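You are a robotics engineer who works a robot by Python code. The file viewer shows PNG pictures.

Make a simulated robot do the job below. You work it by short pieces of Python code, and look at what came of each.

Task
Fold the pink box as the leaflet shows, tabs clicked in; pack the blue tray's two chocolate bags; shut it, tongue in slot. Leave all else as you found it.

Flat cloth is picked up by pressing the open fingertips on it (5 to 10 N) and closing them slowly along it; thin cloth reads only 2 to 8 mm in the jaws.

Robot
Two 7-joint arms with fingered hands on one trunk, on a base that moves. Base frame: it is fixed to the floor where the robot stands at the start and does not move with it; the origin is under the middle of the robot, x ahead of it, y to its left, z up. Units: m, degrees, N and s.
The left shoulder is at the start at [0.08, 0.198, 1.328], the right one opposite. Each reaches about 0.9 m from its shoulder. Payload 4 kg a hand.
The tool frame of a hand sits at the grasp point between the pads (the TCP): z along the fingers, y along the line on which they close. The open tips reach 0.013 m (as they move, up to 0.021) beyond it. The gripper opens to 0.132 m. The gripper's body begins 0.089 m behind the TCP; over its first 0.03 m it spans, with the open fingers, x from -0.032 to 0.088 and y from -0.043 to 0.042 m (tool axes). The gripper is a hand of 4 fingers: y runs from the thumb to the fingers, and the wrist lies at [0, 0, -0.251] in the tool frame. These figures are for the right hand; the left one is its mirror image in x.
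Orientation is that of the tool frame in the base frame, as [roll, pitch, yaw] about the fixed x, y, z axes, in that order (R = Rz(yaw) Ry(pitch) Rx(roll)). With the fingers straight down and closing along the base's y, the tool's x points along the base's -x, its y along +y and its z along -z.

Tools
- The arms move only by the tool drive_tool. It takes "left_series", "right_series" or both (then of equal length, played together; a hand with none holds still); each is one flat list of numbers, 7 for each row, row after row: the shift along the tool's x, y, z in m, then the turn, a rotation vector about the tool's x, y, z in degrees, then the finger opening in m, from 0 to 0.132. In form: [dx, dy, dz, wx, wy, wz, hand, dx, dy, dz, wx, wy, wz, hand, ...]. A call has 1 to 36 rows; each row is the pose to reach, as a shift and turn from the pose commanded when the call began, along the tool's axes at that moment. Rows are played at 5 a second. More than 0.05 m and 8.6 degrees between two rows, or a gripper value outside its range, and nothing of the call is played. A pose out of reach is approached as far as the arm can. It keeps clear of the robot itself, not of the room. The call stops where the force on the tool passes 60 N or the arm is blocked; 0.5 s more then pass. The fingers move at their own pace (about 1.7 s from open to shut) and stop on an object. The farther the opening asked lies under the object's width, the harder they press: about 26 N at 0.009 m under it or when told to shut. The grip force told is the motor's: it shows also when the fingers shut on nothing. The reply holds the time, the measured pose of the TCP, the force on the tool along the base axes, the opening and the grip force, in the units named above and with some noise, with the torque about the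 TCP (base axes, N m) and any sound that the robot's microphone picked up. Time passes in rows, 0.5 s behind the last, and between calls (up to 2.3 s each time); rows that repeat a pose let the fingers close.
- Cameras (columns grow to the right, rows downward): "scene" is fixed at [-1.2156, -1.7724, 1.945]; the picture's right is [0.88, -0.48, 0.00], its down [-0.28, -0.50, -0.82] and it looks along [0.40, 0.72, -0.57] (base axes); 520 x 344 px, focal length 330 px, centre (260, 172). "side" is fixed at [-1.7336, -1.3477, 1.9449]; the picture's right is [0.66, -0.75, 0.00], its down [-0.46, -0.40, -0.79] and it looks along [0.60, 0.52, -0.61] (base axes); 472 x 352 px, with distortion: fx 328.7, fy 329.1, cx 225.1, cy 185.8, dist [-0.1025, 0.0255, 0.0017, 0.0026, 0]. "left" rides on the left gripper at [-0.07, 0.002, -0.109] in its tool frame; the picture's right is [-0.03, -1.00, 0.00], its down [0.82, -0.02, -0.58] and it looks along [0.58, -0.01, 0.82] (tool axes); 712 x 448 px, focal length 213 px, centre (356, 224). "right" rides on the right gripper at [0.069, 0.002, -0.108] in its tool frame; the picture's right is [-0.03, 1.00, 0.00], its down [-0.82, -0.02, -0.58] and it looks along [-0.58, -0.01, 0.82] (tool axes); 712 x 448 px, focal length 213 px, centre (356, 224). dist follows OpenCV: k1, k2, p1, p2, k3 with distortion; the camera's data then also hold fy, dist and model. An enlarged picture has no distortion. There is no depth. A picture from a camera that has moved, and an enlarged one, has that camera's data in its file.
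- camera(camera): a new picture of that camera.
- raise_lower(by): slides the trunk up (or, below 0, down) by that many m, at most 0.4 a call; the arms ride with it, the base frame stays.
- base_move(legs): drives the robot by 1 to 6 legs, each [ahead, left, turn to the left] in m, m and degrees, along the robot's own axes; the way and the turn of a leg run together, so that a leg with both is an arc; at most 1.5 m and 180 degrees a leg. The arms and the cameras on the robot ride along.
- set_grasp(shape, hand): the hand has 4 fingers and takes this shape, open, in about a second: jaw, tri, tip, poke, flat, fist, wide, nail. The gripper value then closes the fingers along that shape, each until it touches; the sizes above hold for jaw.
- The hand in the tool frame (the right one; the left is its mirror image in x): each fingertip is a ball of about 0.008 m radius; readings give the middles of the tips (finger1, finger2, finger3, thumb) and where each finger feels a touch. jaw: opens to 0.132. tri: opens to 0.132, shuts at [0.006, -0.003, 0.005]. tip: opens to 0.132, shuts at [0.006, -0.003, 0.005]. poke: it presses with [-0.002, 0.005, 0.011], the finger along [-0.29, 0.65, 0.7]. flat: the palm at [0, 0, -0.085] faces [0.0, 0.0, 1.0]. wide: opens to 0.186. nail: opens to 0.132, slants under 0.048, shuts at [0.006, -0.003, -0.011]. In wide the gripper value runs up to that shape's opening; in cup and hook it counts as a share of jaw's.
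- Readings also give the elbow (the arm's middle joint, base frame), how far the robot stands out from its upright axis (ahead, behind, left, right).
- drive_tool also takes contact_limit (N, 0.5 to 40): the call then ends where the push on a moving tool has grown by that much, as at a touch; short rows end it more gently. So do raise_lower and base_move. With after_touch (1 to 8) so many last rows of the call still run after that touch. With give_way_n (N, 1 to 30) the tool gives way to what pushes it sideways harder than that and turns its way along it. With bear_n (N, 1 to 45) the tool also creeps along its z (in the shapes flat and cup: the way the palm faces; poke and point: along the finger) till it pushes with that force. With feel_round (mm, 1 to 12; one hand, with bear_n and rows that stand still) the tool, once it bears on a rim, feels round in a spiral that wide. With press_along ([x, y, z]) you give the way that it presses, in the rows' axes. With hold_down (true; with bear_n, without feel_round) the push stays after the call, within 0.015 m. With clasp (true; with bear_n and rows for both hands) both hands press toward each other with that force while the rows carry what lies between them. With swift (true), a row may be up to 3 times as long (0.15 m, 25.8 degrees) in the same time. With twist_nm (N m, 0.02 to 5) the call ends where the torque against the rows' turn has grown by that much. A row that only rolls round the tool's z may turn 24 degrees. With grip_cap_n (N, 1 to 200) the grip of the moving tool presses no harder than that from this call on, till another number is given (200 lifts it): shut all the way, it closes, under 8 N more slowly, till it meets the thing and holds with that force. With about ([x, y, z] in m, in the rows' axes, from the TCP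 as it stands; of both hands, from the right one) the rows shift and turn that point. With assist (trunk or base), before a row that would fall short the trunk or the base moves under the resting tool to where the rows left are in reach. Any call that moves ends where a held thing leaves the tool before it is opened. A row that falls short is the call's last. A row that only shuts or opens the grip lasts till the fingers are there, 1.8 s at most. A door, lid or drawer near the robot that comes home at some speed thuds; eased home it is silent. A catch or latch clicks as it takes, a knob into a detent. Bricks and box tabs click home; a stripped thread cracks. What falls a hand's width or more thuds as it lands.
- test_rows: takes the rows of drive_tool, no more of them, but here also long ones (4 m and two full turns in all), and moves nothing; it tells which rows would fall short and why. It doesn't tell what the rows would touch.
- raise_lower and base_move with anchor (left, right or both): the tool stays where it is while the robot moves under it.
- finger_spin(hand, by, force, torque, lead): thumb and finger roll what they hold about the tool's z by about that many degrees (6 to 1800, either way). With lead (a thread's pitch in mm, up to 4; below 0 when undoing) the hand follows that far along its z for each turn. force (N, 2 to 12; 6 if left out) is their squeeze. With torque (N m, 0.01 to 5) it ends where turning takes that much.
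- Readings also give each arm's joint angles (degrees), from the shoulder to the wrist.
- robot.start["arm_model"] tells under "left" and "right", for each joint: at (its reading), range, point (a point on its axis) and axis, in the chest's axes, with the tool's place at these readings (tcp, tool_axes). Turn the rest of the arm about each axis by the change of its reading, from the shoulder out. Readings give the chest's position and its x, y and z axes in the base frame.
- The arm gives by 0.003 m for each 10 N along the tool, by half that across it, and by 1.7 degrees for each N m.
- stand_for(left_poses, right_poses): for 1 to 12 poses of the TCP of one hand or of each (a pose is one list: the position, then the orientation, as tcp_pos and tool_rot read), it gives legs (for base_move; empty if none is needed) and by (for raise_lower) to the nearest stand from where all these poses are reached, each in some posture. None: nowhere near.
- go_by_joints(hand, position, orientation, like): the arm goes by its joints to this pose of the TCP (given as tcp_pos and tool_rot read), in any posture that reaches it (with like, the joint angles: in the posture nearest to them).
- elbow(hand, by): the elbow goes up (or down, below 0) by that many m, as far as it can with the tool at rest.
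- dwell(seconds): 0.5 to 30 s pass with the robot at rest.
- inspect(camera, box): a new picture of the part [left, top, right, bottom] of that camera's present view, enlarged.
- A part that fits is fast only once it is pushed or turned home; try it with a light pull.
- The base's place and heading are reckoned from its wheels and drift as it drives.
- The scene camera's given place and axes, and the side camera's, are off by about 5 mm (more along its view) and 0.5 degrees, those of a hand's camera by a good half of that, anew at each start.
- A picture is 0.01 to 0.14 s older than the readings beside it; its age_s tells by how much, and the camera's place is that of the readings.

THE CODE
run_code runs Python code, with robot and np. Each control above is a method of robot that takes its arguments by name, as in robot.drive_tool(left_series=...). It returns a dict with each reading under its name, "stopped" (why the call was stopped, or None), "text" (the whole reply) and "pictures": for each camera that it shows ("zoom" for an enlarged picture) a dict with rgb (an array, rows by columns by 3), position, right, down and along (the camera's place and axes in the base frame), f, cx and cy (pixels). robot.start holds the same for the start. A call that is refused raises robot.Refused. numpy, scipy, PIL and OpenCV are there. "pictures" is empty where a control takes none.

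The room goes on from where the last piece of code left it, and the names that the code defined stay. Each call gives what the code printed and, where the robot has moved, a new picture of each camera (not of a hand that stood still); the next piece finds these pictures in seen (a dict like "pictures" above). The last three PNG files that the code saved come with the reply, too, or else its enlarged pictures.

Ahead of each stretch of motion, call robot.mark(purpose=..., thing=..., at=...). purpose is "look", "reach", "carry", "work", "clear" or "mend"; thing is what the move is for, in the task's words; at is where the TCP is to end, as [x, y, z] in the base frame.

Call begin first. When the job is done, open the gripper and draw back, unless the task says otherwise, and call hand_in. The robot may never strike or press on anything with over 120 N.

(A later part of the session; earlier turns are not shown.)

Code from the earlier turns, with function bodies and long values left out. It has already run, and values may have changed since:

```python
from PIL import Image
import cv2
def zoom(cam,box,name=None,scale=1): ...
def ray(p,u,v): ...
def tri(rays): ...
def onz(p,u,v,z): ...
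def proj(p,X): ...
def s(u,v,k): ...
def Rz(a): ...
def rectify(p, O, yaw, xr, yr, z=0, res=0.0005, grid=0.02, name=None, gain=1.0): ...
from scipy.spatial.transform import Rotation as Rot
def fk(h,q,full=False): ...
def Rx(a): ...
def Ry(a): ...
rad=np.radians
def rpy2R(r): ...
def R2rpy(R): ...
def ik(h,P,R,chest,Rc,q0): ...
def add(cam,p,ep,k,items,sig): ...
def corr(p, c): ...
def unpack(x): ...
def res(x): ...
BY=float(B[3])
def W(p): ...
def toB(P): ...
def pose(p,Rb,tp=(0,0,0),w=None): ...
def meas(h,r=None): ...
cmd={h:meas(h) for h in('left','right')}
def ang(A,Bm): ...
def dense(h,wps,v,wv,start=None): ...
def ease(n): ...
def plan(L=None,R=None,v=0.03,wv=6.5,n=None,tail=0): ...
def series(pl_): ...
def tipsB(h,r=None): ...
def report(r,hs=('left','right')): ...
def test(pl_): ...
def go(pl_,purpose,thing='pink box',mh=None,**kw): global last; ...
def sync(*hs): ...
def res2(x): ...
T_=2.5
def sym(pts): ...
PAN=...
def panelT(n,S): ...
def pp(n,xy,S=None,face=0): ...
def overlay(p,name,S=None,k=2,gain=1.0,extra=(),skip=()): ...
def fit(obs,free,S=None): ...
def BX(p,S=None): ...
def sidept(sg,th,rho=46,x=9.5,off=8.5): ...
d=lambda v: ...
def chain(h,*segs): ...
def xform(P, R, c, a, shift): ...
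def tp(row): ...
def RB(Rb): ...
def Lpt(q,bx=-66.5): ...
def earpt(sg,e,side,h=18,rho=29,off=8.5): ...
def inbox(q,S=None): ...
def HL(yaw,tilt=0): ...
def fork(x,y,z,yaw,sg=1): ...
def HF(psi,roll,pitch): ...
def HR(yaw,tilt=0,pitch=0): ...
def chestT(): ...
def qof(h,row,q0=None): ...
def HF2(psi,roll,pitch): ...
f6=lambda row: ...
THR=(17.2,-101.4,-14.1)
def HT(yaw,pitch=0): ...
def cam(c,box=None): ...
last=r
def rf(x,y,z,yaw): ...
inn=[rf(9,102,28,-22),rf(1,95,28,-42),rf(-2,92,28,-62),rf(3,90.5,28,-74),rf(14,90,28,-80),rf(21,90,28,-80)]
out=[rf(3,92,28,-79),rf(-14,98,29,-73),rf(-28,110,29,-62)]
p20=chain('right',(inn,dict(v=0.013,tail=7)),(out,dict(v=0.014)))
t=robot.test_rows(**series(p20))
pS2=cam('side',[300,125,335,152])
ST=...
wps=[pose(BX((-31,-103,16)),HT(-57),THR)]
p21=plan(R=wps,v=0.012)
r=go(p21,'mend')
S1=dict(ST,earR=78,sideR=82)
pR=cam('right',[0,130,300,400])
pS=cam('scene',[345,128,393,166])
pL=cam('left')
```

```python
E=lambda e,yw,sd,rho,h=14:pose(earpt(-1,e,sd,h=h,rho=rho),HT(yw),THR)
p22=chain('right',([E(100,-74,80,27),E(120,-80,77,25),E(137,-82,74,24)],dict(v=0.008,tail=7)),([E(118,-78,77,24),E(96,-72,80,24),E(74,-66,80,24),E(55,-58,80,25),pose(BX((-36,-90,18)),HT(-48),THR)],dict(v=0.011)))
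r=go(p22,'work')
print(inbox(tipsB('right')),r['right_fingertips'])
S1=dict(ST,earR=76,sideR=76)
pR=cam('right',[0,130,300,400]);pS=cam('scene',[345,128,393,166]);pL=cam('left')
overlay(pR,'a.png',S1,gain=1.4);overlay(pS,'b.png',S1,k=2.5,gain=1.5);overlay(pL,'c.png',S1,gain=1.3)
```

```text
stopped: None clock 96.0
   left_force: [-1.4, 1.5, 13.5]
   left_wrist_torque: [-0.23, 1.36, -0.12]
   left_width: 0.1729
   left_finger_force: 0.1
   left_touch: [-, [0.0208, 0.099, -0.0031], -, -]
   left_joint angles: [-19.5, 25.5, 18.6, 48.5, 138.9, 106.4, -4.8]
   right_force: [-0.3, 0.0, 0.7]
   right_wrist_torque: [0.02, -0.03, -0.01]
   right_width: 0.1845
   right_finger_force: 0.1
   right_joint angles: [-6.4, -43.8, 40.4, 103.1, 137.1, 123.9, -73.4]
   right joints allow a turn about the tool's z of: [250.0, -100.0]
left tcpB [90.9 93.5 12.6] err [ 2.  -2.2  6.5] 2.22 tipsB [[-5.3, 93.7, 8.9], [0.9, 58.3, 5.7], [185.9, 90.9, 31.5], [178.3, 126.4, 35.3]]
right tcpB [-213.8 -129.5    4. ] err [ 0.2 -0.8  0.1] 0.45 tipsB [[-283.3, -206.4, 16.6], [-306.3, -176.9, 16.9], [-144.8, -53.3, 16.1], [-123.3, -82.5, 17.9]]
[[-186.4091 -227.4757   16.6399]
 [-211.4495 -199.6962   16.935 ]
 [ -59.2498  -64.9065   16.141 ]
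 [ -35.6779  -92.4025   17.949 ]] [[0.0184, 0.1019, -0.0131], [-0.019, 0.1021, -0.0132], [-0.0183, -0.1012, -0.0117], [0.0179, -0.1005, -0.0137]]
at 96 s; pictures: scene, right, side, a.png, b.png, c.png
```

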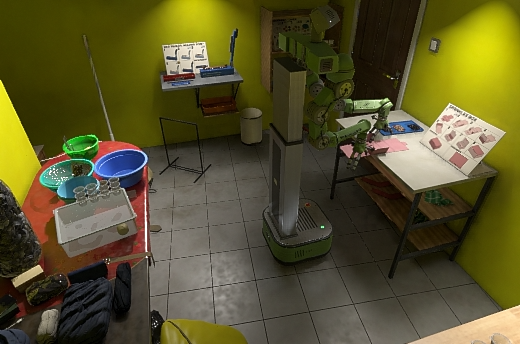

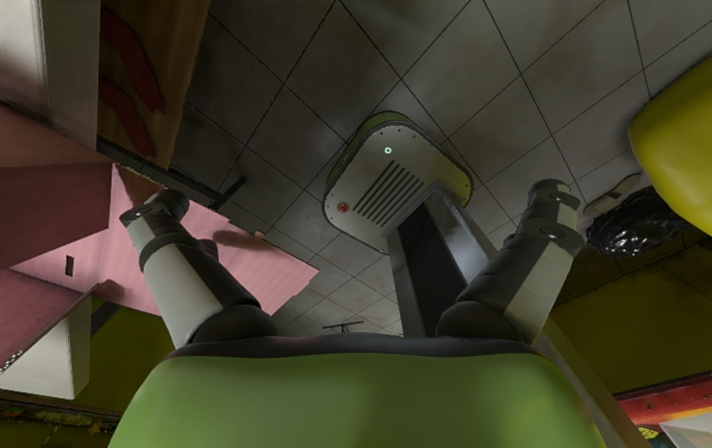

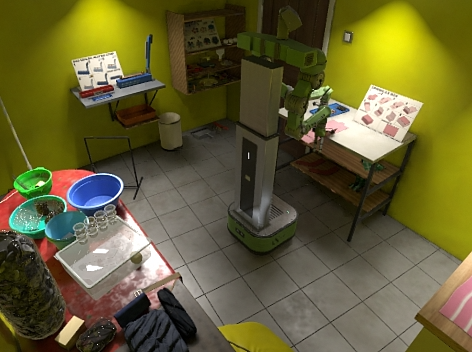

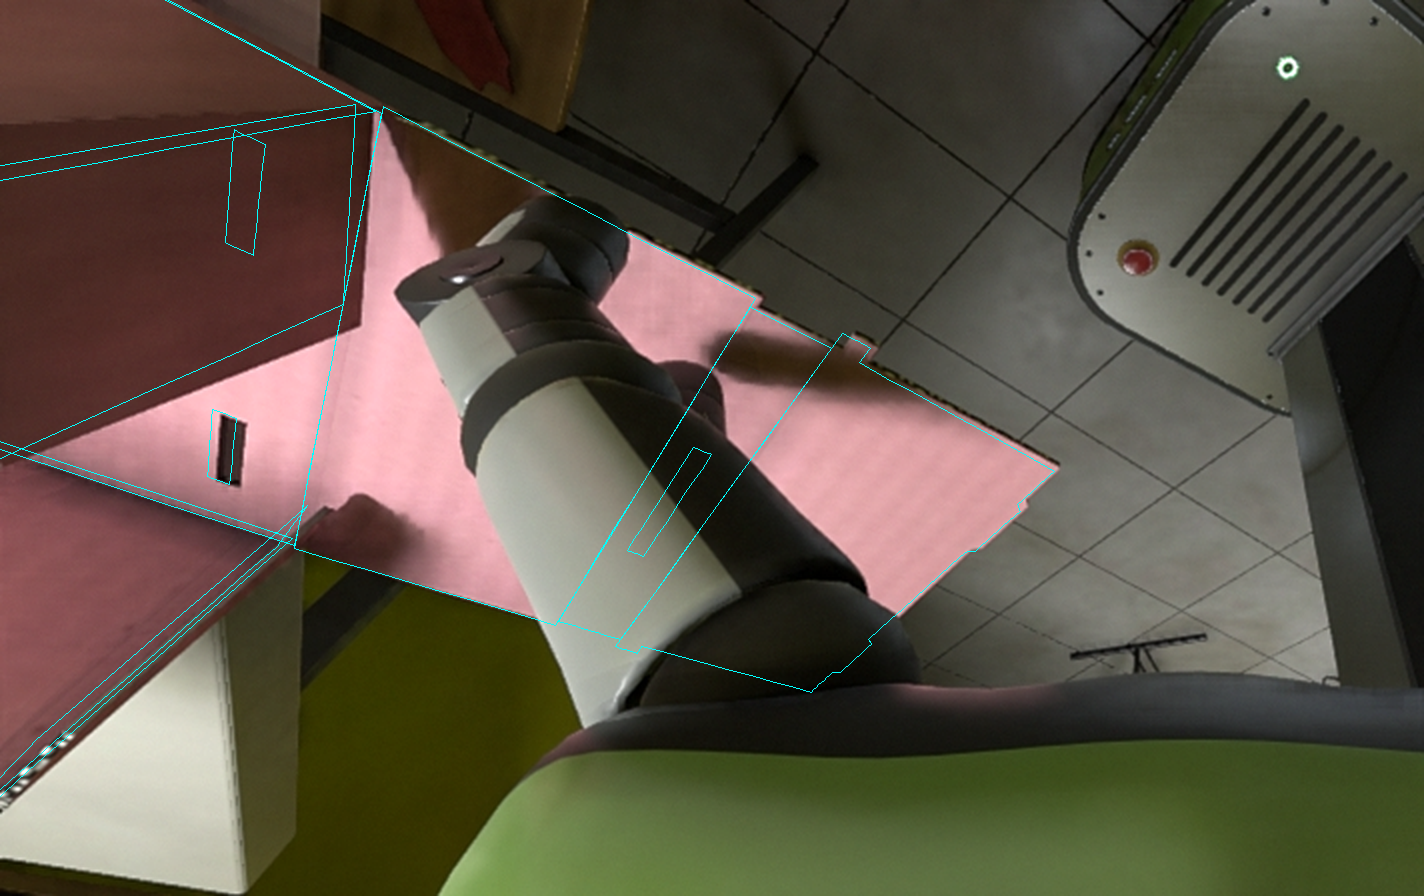

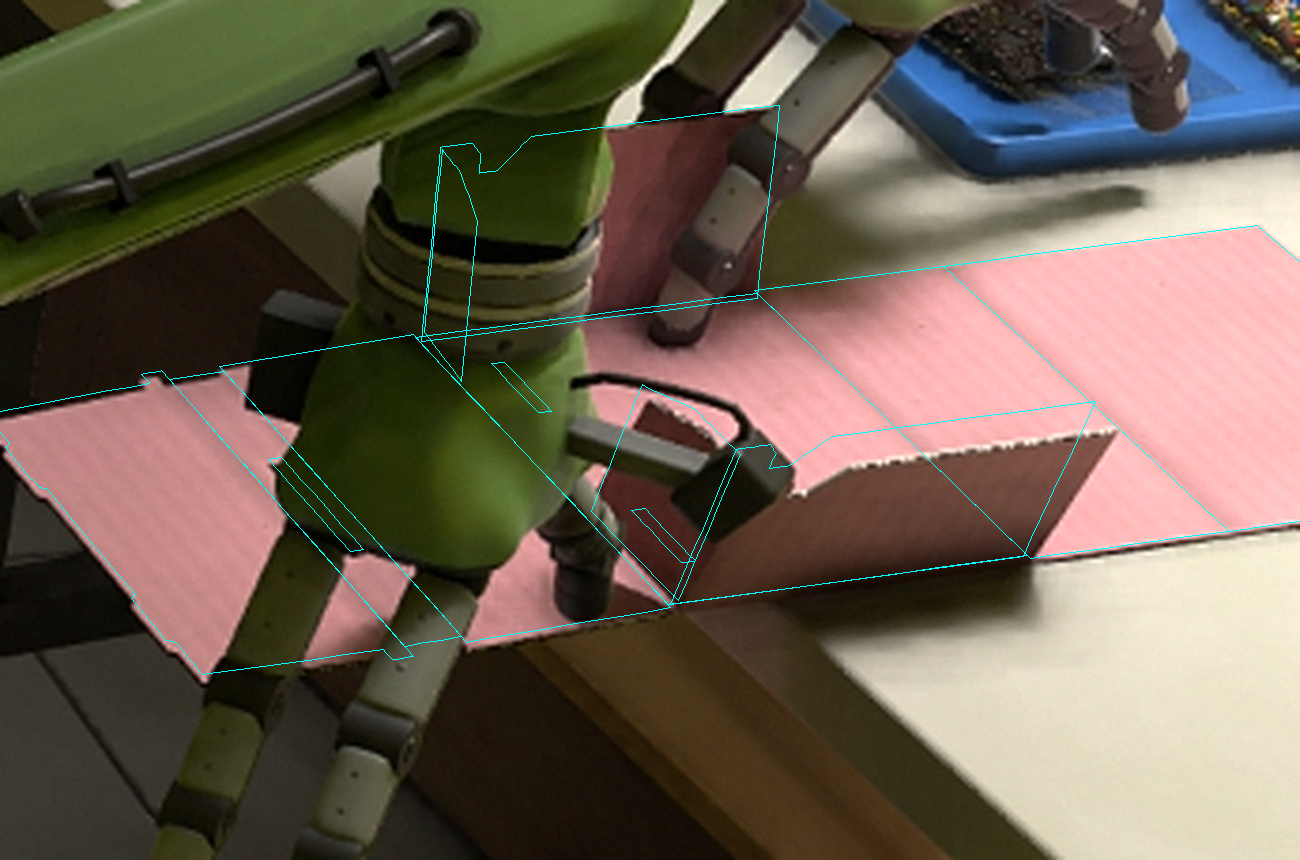

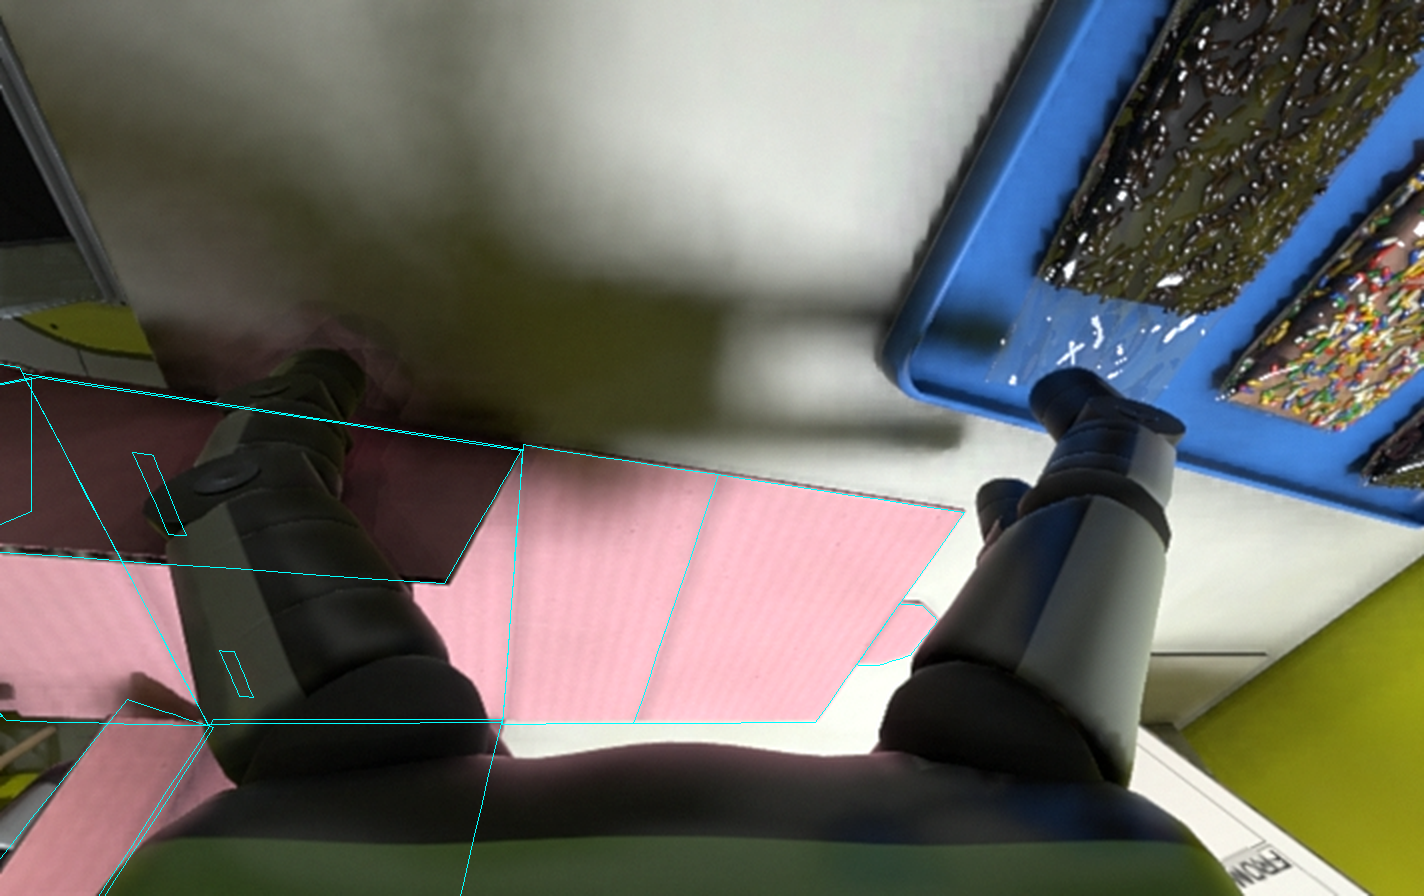

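```python
ST=fit([(pS,2.5,'sideR',(112.5,-140.8),1114,429),(pS,2.5,'sideR',(31,-140.8),848,465),(pS,2.5,'earR',(-38,-131.6),652,400),(pR,2,'earR',(-38,-81),361,325,1),(pR,2,'earL',(-38,81),328,507),(pL,2,'earR',(-38,-81),133,674)],['sideR','earR','earL'],dict(ST,earR=70,sideR=67))
from scipy.spatial import cKDTree
def panel_pts(n,step=1.5):
    ol=np.array(PAN[n][3][0],float);lo,hi=ol.min(0),ol.max(0)
    G=np.array([(x,y) for x in np.arange(lo[0],hi[0]+.01,step) for y in np.arange(lo[1],hi[1]+.01,step) if cv2.pointPolygonTest(ol.astype('f4'),(float(x),float(y)),False)>=0])
    E_=np.concatenate([np.linspace(a,b,int(np.linalg.norm(b-a))+2) for a,b in zip(ol,np.roll(ol,-1,0))])
    G=np.r_[G,E_];return np.c_[G,np.full(len(G),-T_/2)]
PP={n:panel_pts(n) for n in PAN};TREE={n:cKDTree(PP[n]) for n in PAN}
def fing(row,tip,n=24):
    base=np.array([tip[0],np.sign(tip[1])*25,-98.]);return np.array([toB(row[0]+row[1]@((np.array(tip)+(base-np.array(tip))*t)/1000)) for t in np.linspace(0,1,n)])
def dist(n,pts,S):
    R_,t_=panelT(n,S);q=(pts-t_)@R_;dd,ii=TREE[n].query(q);k=dd.argmin();return dd[k]-T_/2,k,PP[n][ii[k]][:2],(q[k]-PP[n][ii[k]])/dd[k]
F3R=(-18.3,-101.2,-11.7);THR=(17.9,-100.5,-13.7)
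def frontpt(f,rho,y,off=9):
    a=rad(f);return BX((-rho*np.cos(a)-off*np.sin(a),y,-1.25+rho*np.sin(a)-off*np.cos(a)))
wps=[pose(BX((-55,-98,8)),HT(-40),F3R),pose(BX((-48,-96,-16)),HT(-35),F3R),pose(BX((-43,-82,-29)),HT(-33),F3R),pose(BX((-41,-70,-24)),HT(-33),F3R)]
for f,rho,y,yw in ((0,42,-69,-35),(20,42,-70,-41),(40,41,-71,-50),(58,39,-72,-60),(74,38,-72,-66),(84,38,-72,-68)):
    wps.append(pose(frontpt(f,rho,y),HT(yw),F3R)+(0.009,))
p23=plan(R=wps,v=0.015)
S=dict(ST)
for row in p23['right']:
    A_=fing(row,F3R);B_=fing(row,THR)
    while True:
        ds=[(dist(n,X,S),n) for n in('front','strip','inner') for X in(A_,B_)];m=min(ds,key=lambda z:z[0][0])
        if m[0][0]>7.8 or S['front']>100:break
        S['front']+=0.5
    print(np.round(inbox(A_[0])),np.round(inbox(B_[0])),'f',S['front'],m[1],round(m[0][0],1),m[0][1],np.round(m[0][2]),np.round(m[0][3],2),'side',round(dist('sideR',B_,S)[0]-8),'ear',round(dist('earR',B_,S)[0]-8))
t=robot.test_rows(**series(p23));print(t['text'][:200])
```

```text
{'sideR': 72.5, 'earR': 74.7, 'earL': 72.9} res px [-4.8 -7.2 -3.9 -7.5 -2.  -4.8 -2.6 -5.2 -1.3  3.  -7.2 16.6]
[-59. -71.  15.] [-35. -98.  17.] f -2 front 17.5 0 [-58. -71.] [ 0.01 -0.02  1.  ] side 29 ear 29
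[-57. -84.  14.] [ -32. -110.   16.] f -2 front 16.5 0 [-56. -80.] [-0.02 -0.22  0.98] side 32 ear 32
[-55. -94.  11.] [ -29. -119.   13.] f -2 front 18.9 0 [-55. -80.] [ 0.01 -0.7   0.71] side 37 ear 37
[-55. -98.   7.] [ -27. -122.    9.] f -2 front 19.6 0 [-54. -80.] [-0.02 -0.87  0.48] side 39 ear 39
[-51. -98.  -6.] [ -23. -120.   -4.] f -2 front 17.1 0 [-51. -80.] [-0.01 -0.99 -0.14] side 38 ear 38
[-47. -95. -19.] [ -17. -116.  -17.] f -2 front 20.0 1 [-49. -80.] [ 0.01 -0.82 -0.58] side 35 ear 36
[-43. -83. -29.] [ -13. -104.  -27.] f -2 front 16.7 4 [-51. -80.] [ 0.01 -0.8  -0.61] side 29 ear 31
[-41. -70. -24.] [-11. -90. -22.] f 7.0 front 8.0 6 [-51. -80.] [-0.02 -0.72 -0.7 ] side 17 ear 19
[-41. -69. -16.] [-12. -90. -14.] f 17.0 front 8.1 6 [-52. -80.] [ 0.   -0.59 -0.81] side 12 ear 13
[-42. -69.  -8.] [-13. -91.  -6.] f 24.5 front 7.8 6 [-56. -80.] [ 0.02 -0.58 -0.81] side 10 ear 11
[-42. -70.  -0.] [-15. -93.   2.] f 30.5 front 8.1 6 [-59. -80.] [ 0.   -0.57 -0.82] side 11 ear 11
[-42. -70.   7.] [-15. -95.   9.] f 36.0 front 8.1 6 [-62. -80.] [-0.05 -0.54 -0.84] side 12 ear 12
[-40. -71.  14.] [-15. -98.  16.] f 41.5 front 8.1 5 [-61. -80.] [ 0.01 -0.26 -0.97] side 12 ear 12
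[-36. -71.  20.] [ -14. -100.   22.] f 47.5 front 7.8 5 [-62. -80.] [-0.02 -0.17 -0.99] side 11 ear 11
[-30. -72.  25.] [ -12. -102.   27.] f 54.0 front 8.0 0 [-39. -71.] [-0.01 -0.06 -1.  ] side 10 ear 10
[-25. -72.  30.] [  -9. -104.   32.] f 65.0 front 8.1 0 [-39. -71.] [ 0.04 -0.08 -1.  ] side 9 ear 9
[-17. -72.  34.] [  -4. -105.   36.] f 77.0 front 7.8 0 [-38. -72.] [-0.06  0.06 -1.  ] side 6 ear 6
[-13. -72.  36.] [  -0. -106.   38.] f 84.5 front 8.1 0 [-38. -72.] [-0.04  0.05 -1.  ] side 5 ear 5
every row is in reach
right fingertips at the last pose, as now bent (base frame): [[0.063, -0.572, 0.838], [0.06, -0.537, 0.838], [0.262, -0.516, 0.837], [0.264, -0.552, 0.839]]
at 96 s; pictures: scene, side
```

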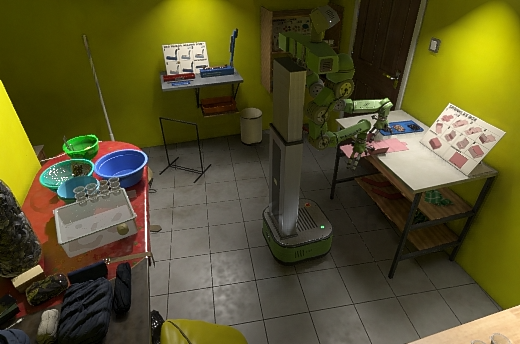

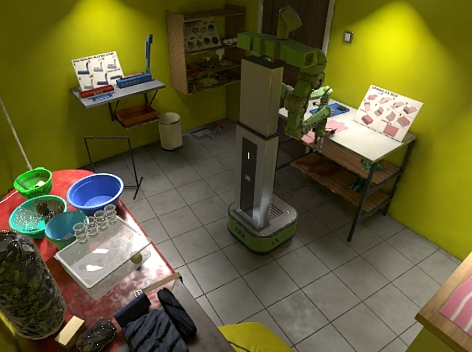

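```python
ST.update(sideR=67,earR=72,earL=73)
def pivot(h,c,rv):
    P,R=cmd[h];Q=Rz(BY+rad(ST['yaw']))@Rot.from_rotvec(rad(rv)).as_matrix()@Rz(BY+rad(ST['yaw'])).T;cw=W(c);return (cw+Q@(P-cw),Q@R,None)
wps=[pose(BX((-53,-98,8)),HT(-40),F3R),pose(BX((-46,-96,-16)),HT(-35),F3R),pose(BX((-41,-82,-29)),HT(-33),F3R),pose(BX((-39,-70,-24)),HT(-32),F3R)]
for f,rho,y,yw in ((0,39,-69,-33),(20,39,-70,-39),(40,39,-71,-49),(54,39,-71,-58)):
    wps.append(pose(frontpt(f,rho,y),HT(yw),F3R)+(0.008,))
p23=plan(R=wps,v=0.015);n=len(p23['right'])
Lr=plan(L=[pivot('left',tipsB('left')[1],(-3.5,0,0))],n=4,tail=n-4)['left']
r=go({'left':Lr,'right':p23['right']},'work')
print(inbox(tipsB('right')),inbox(tipsB('left')))
S1=dict(ST,front=55,sideL=77)
pR=cam('right',[0,130,400,448]);pS=cam('scene',[345,124,393,162]);pL=cam('left')
overlay(pR,'a.png',S1,gain=1.4);overlay(pS,'b.png',S1,k=2.5,gain=1.5);overlay(pL,'c.png',S1,gain=1.3)
```

```text
stopped: None clock 99.9
   left_force: [-1.2, 2.4, 12.4]
   left_wrist_torque: [-0.23, 1.27, -0.15]
   left_width: 0.1724
   left_finger_force: 0.1
   left_touch: [-, [0.0199, 0.0963, -0.0023], -, -]
   left_joint angles: [-17.8, 24.5, 18.7, 49.9, 142.9, 105.5, -5.7]
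   right_force: [-1.4, 0.6, -1.0]
   right_wrist_torque: [-0.04, 0.07, 0.08]
   right_width: 0.1852
   right_finger_force: 0.1
   right_touch: [-, -, [-0.0137, -0.108, -0.0179], -]
   right_joint angles: [-7.0, -40.7, 41.6, 101.3, 134.2, 128.3, -66.1]
   left joints allow a turn about the tool's z of: [170.0, -170.0]
   right joints allow a turn about the tool's z of: [240.0, -110.0]
left tcpB [89.6 94.4  9.5] err [ 0.7 -1.2  6.1] 2.26 tipsB [[-6.6, 94.0, 6.2], [-0.3, 58.5, 5.3], [184.7, 93.5, 28.1], [176.9, 129.1, 29.7]]
right tcpB [-197.  -125.    14.2] err [ 0.2 -0.   0.9] 0.32 tipsB [[-278.4, -189.0, 27.4], [-296.1, -156.1, 27.7], [-114.2, -61.1, 27.0], [-99.8, -93.8, 27.6]]
[[-182.7264 -209.8288   27.3735]
 [-202.7278 -178.2271   27.6697]
 [ -28.1211  -70.428    27.0052]
 [ -11.3912 -102.0764   27.6229]] [[ 68.0629  91.9799   6.1906]
 [ 76.9367  56.9929   5.2561]
 [258.8897 105.1389  28.131 ]
 [248.5746 140.1488  29.7077]]
at 100 s; pictures: scene, right, left, side, a.png, b.png, c.png
```

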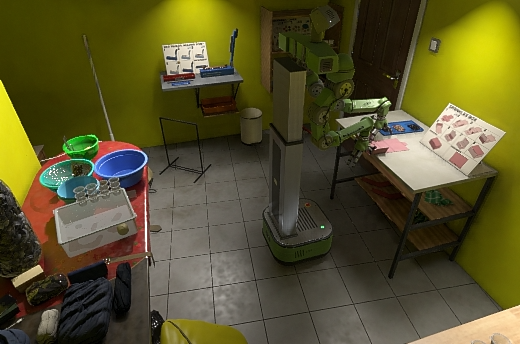

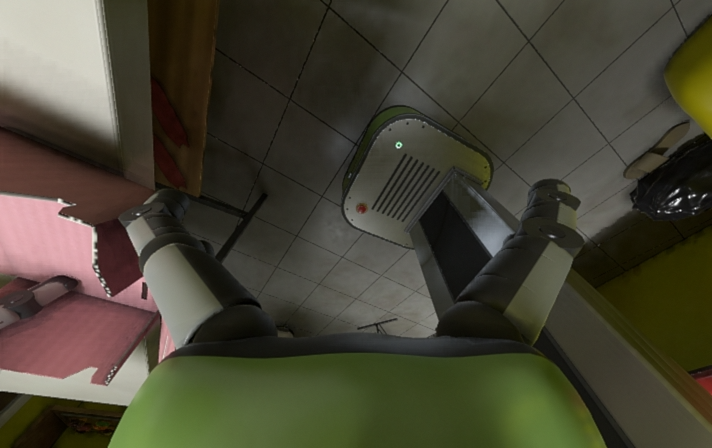

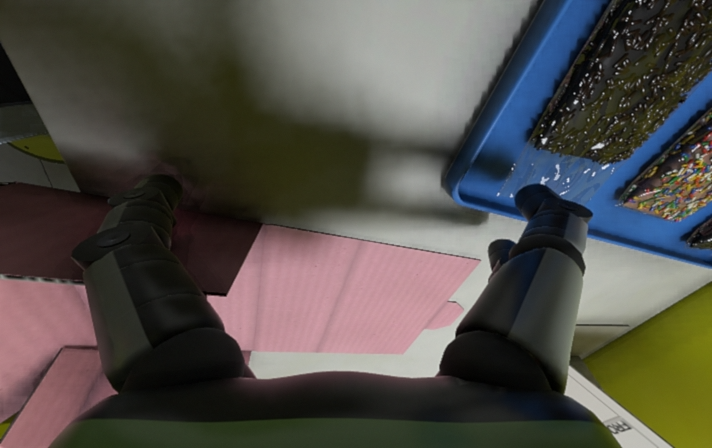

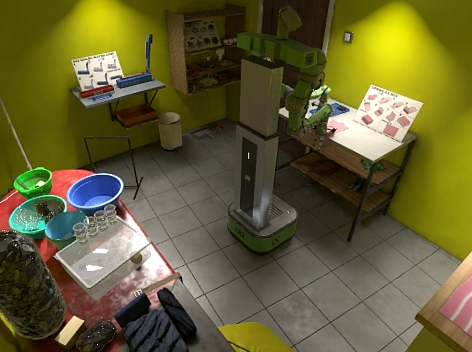

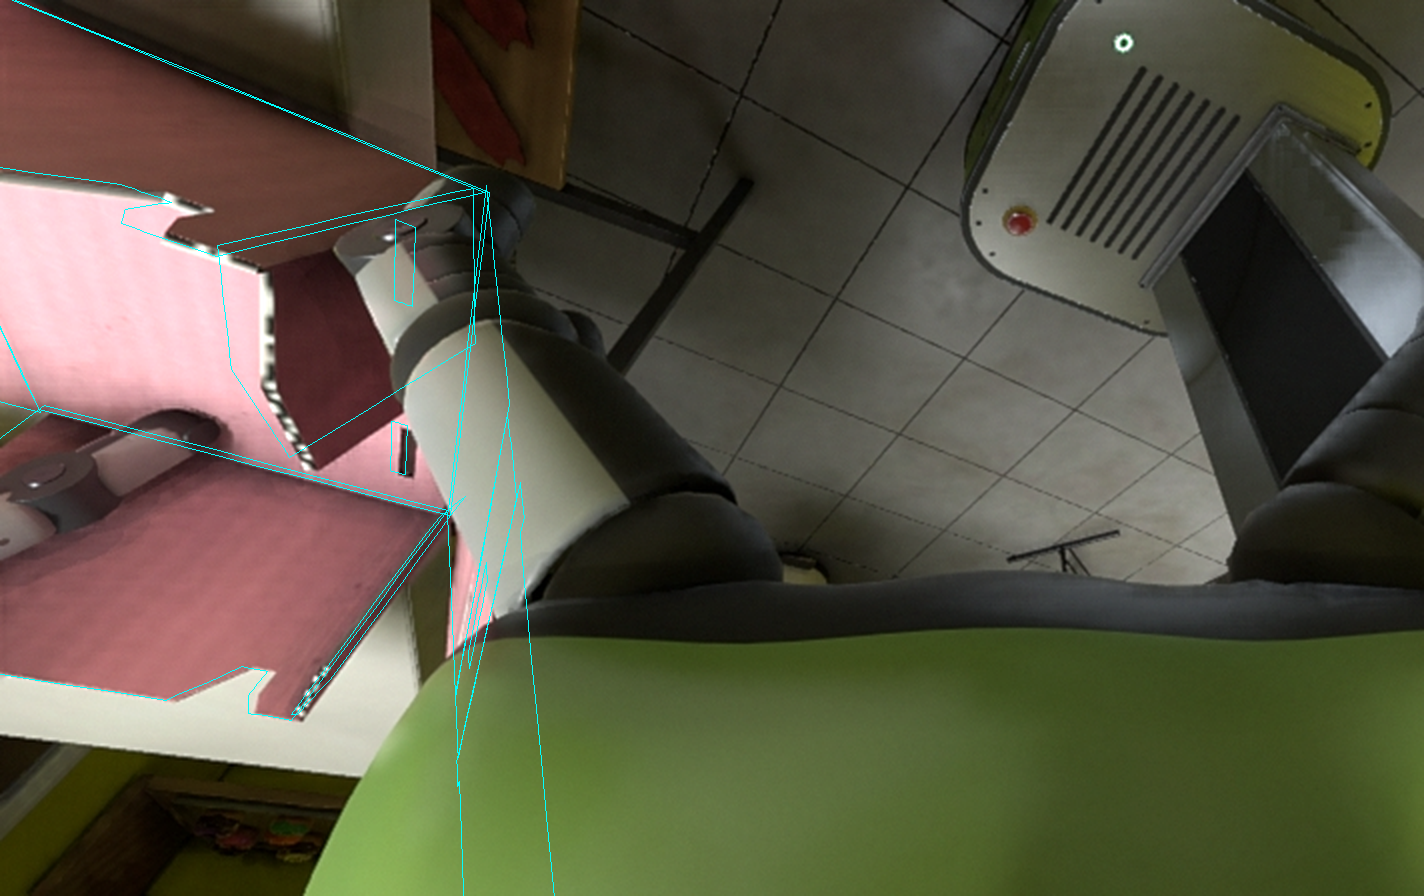

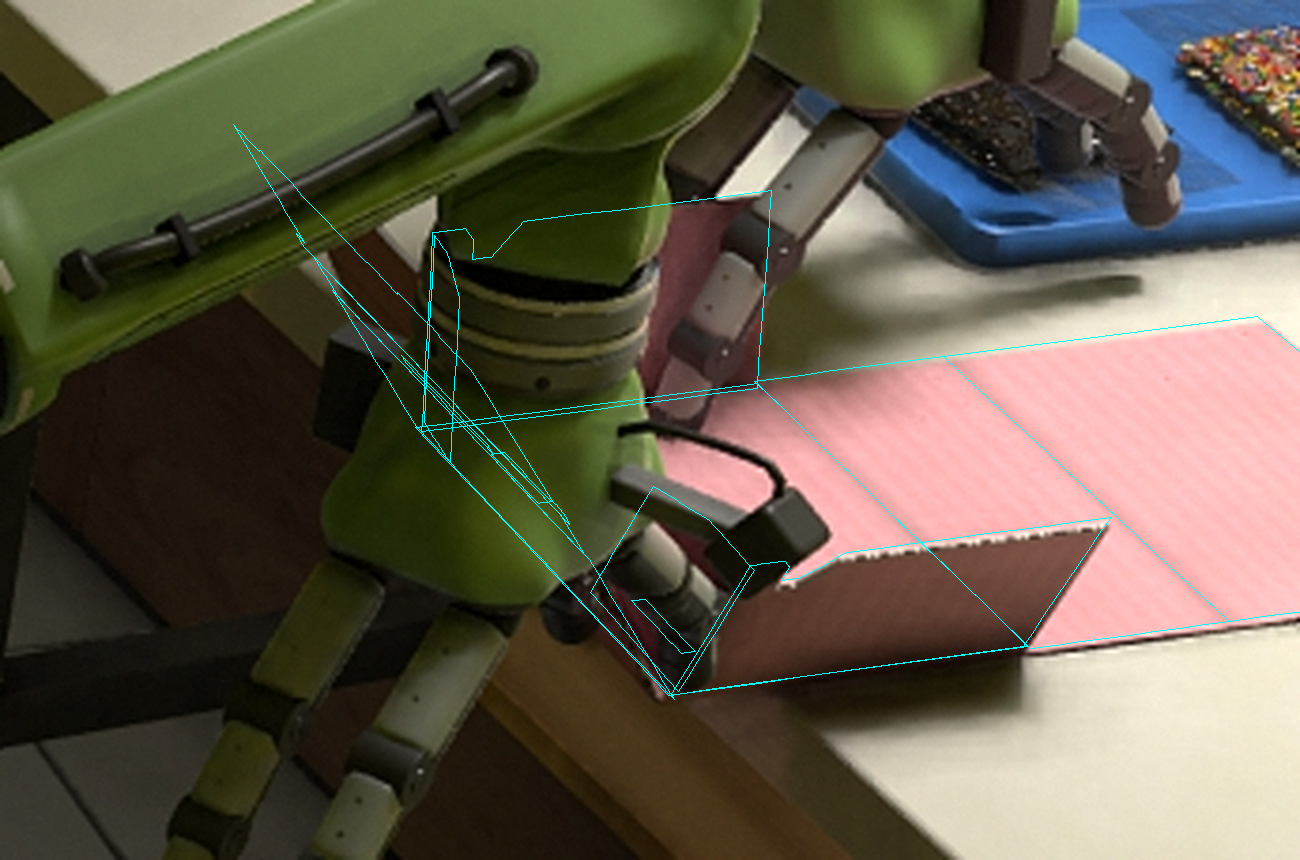

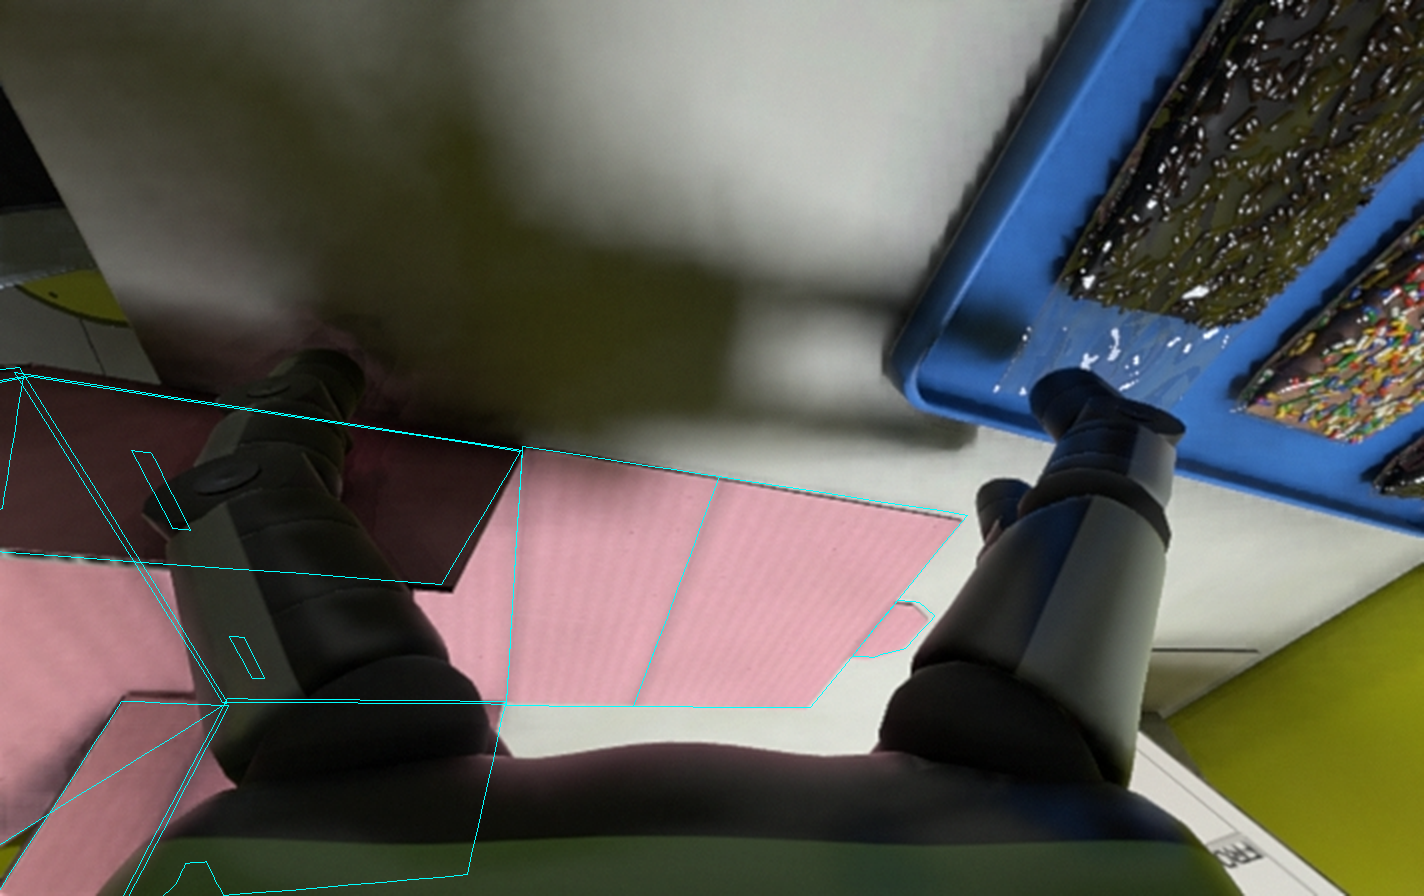

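```python
wps=[pose(frontpt(f,rho,y),HT(yw),F3R)+(0.006,) for f,rho,y,yw in ((66,38,-71,-64),(78,38,-71,-67),(86,38,-71,-68))]
p24=plan(R=wps,tail=2)
r=go(p24,'work')
print(inbox(tipsB('right')),inbox(tipsB('left')))
S1=dict(ST,front=86,sideL=78,earL=88,earR=88)
pR=cam('right',[0,130,400,448]);pS=cam('scene',[345,120,393,162]);pL=cam('left')
overlay(pR,'a.png',S1,gain=1.4);overlay(pS,'b.png',S1,k=2.5,gain=1.5);overlay(pL,'c.png',S1,gain=1.3)
```

```text
stopped: None clock 102.0
   left_force: [0.8, -1.0, 13.0]
   left_mean force: [0.28, -0.52, 12.7]
   left_wrist_torque: [-0.24, 1.25, 0.07]
   left_width: 0.1724
   left_finger_force: 0.0
   left_touch: [-, [0.0193, 0.0965, -0.0018], -, -]
   left_joint angles: [-17.8, 24.6, 18.6, 49.9, 142.9, 105.5, -5.1]
   right_force: [-1.2, 0.1, 0.0]
   right_mean force: [-1.97, 0.03, -0.66]
   right_wrist_torque: [0.01, -0.01, 0.05]
   right_width: 0.1851
   right_finger_force: 0.1
   right_touch: [-, -, [-0.0136, -0.1117, -0.01], -]
   right_joint angles: [-9.8, -38.4, 42.2, 100.7, 131.7, 132.3, -56.0]
   right joints allow a turn about the tool's z of: [230.0, -120.0]
left tcpB [90.4 93.8 10.8] err [ 1.5 -1.8  7.4] 2.25 tipsB [[-5.7, 92.5, 7.3], [1.8, 57.9, 6.1], [185.5, 93.7, 29.6], [177.4, 129.3, 31.1]]
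right tcpB [-186.4 -110.8   24.3] err [ 2.   0.5 -0. ] 0.48 tipsB [[-277.5, -160.0, 37.8], [-289.3, -124.5, 38.1], [-95.1, -61.7, 37.4], [-85.3, -96.6, 37.4]]
[[-183.8979 -180.8279   37.829 ]
 [-198.2283 -146.2828   38.1259]
 [  -9.029   -69.7293   37.3536]
 [   3.2758 -103.8074   37.3719]] [[ 69.0322  90.5665   7.2947]
 [ 79.0674  56.5187   6.0534]
 [259.6896 105.414   29.6265]
 [249.0667 140.3347  31.1377]]
at 102 s; pictures: scene, right, side, a.png, b.png, c.png
```

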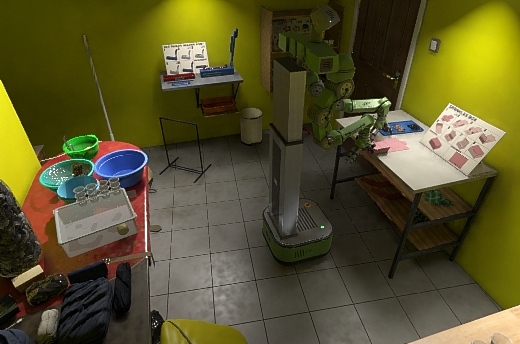

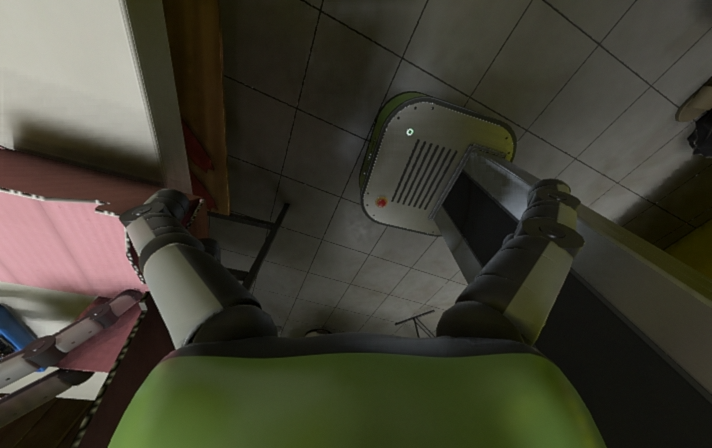

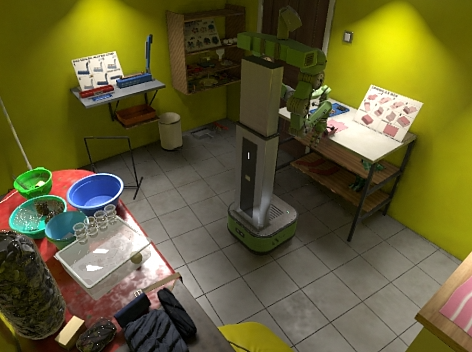

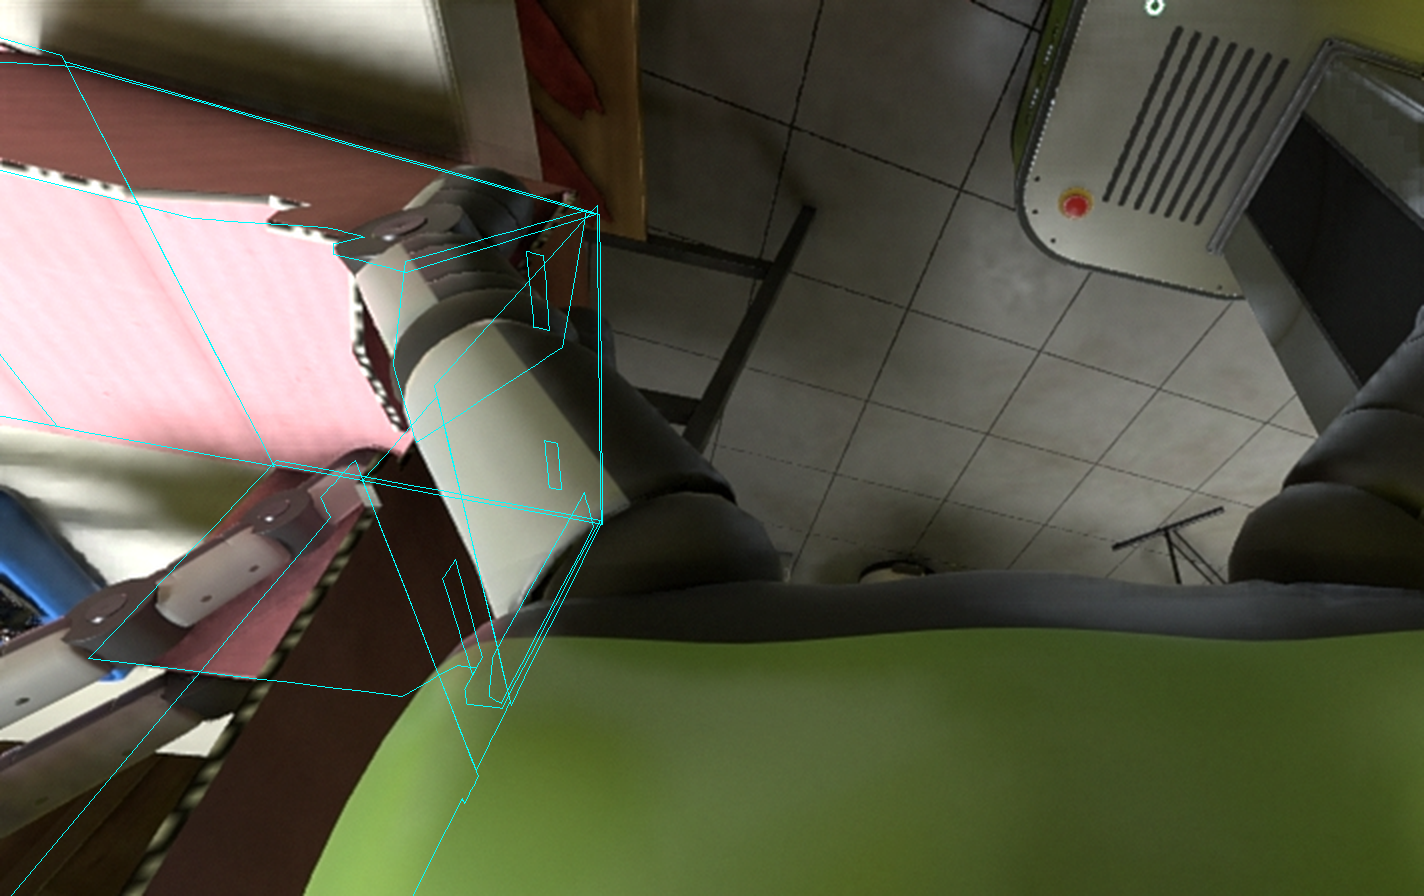

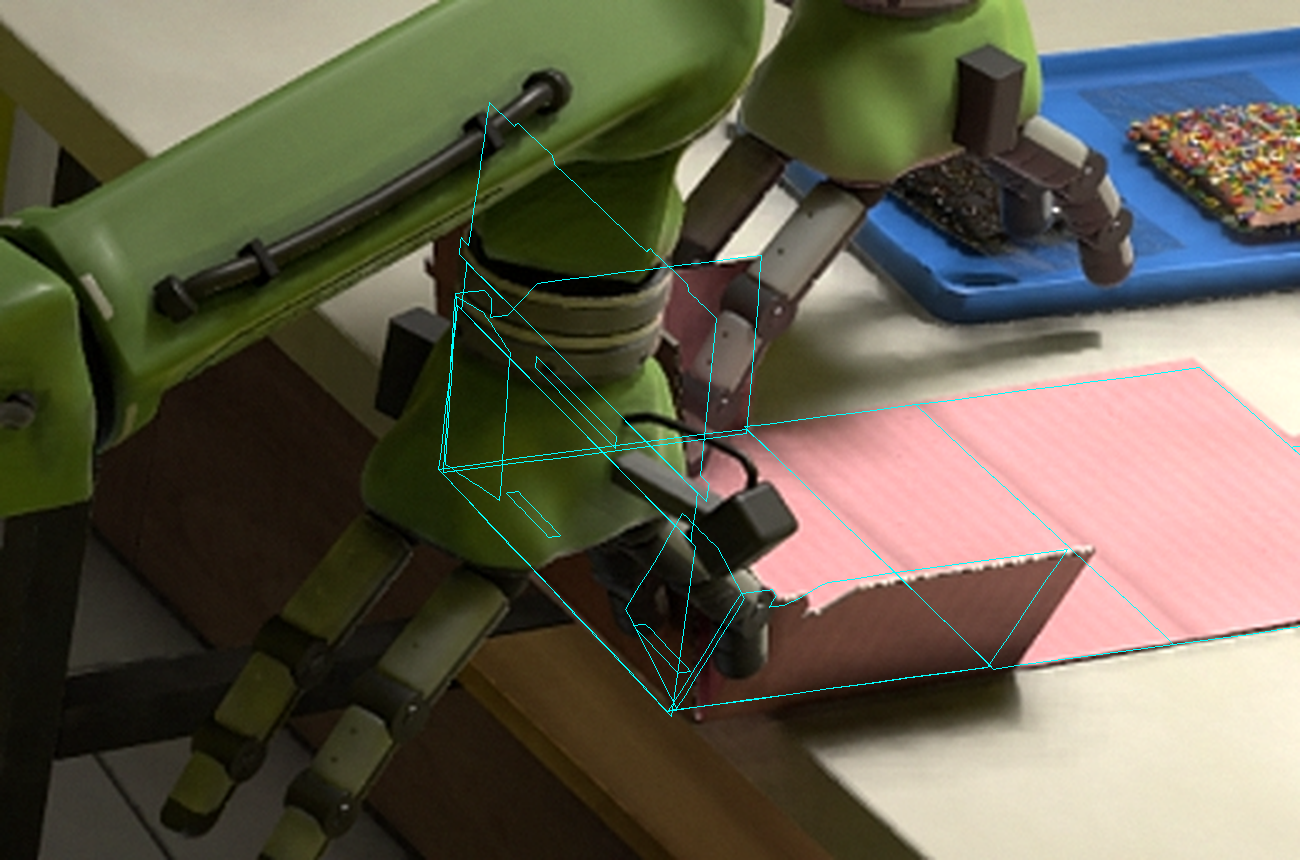

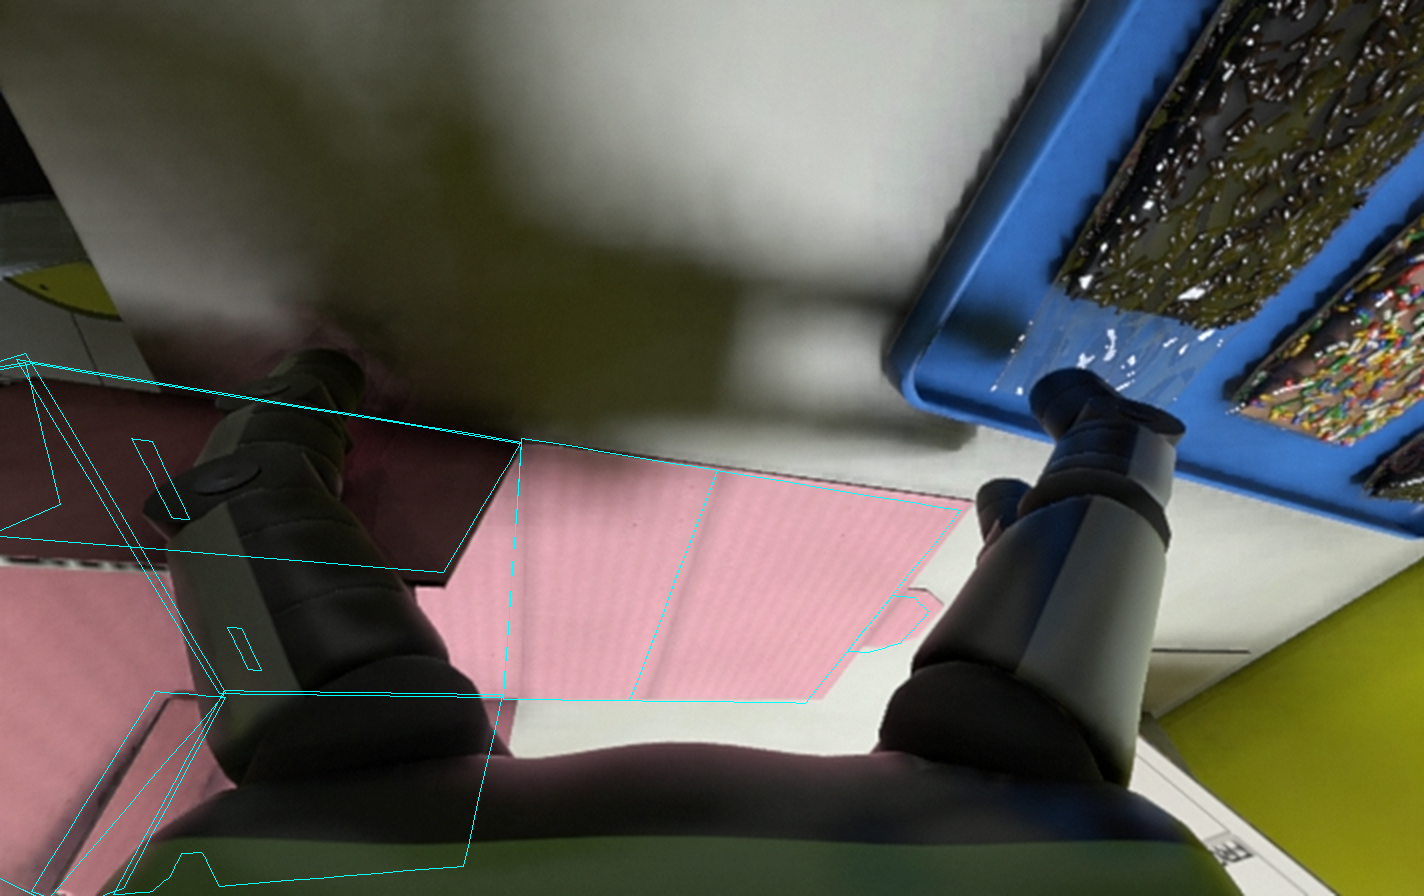

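```python
pL=cam('left');pR=cam('right');pS=cam('scene',[338,128,393,166])
Image.fromarray(pL['rgb']).resize((1424,896),Image.LANCZOS).save('a.png')
Image.fromarray(pR['rgb']).resize((1424,896),Image.LANCZOS).save('b.png')
Image.fromarray(pS['rgb']).resize((int(pS['rgb'].shape[1]*2.5),int(pS['rgb'].shape[0]*2.5)),Image.LANCZOS).save('c.png')
```

```text
at 102 s; pictures: a.png, b.png, c.png
```

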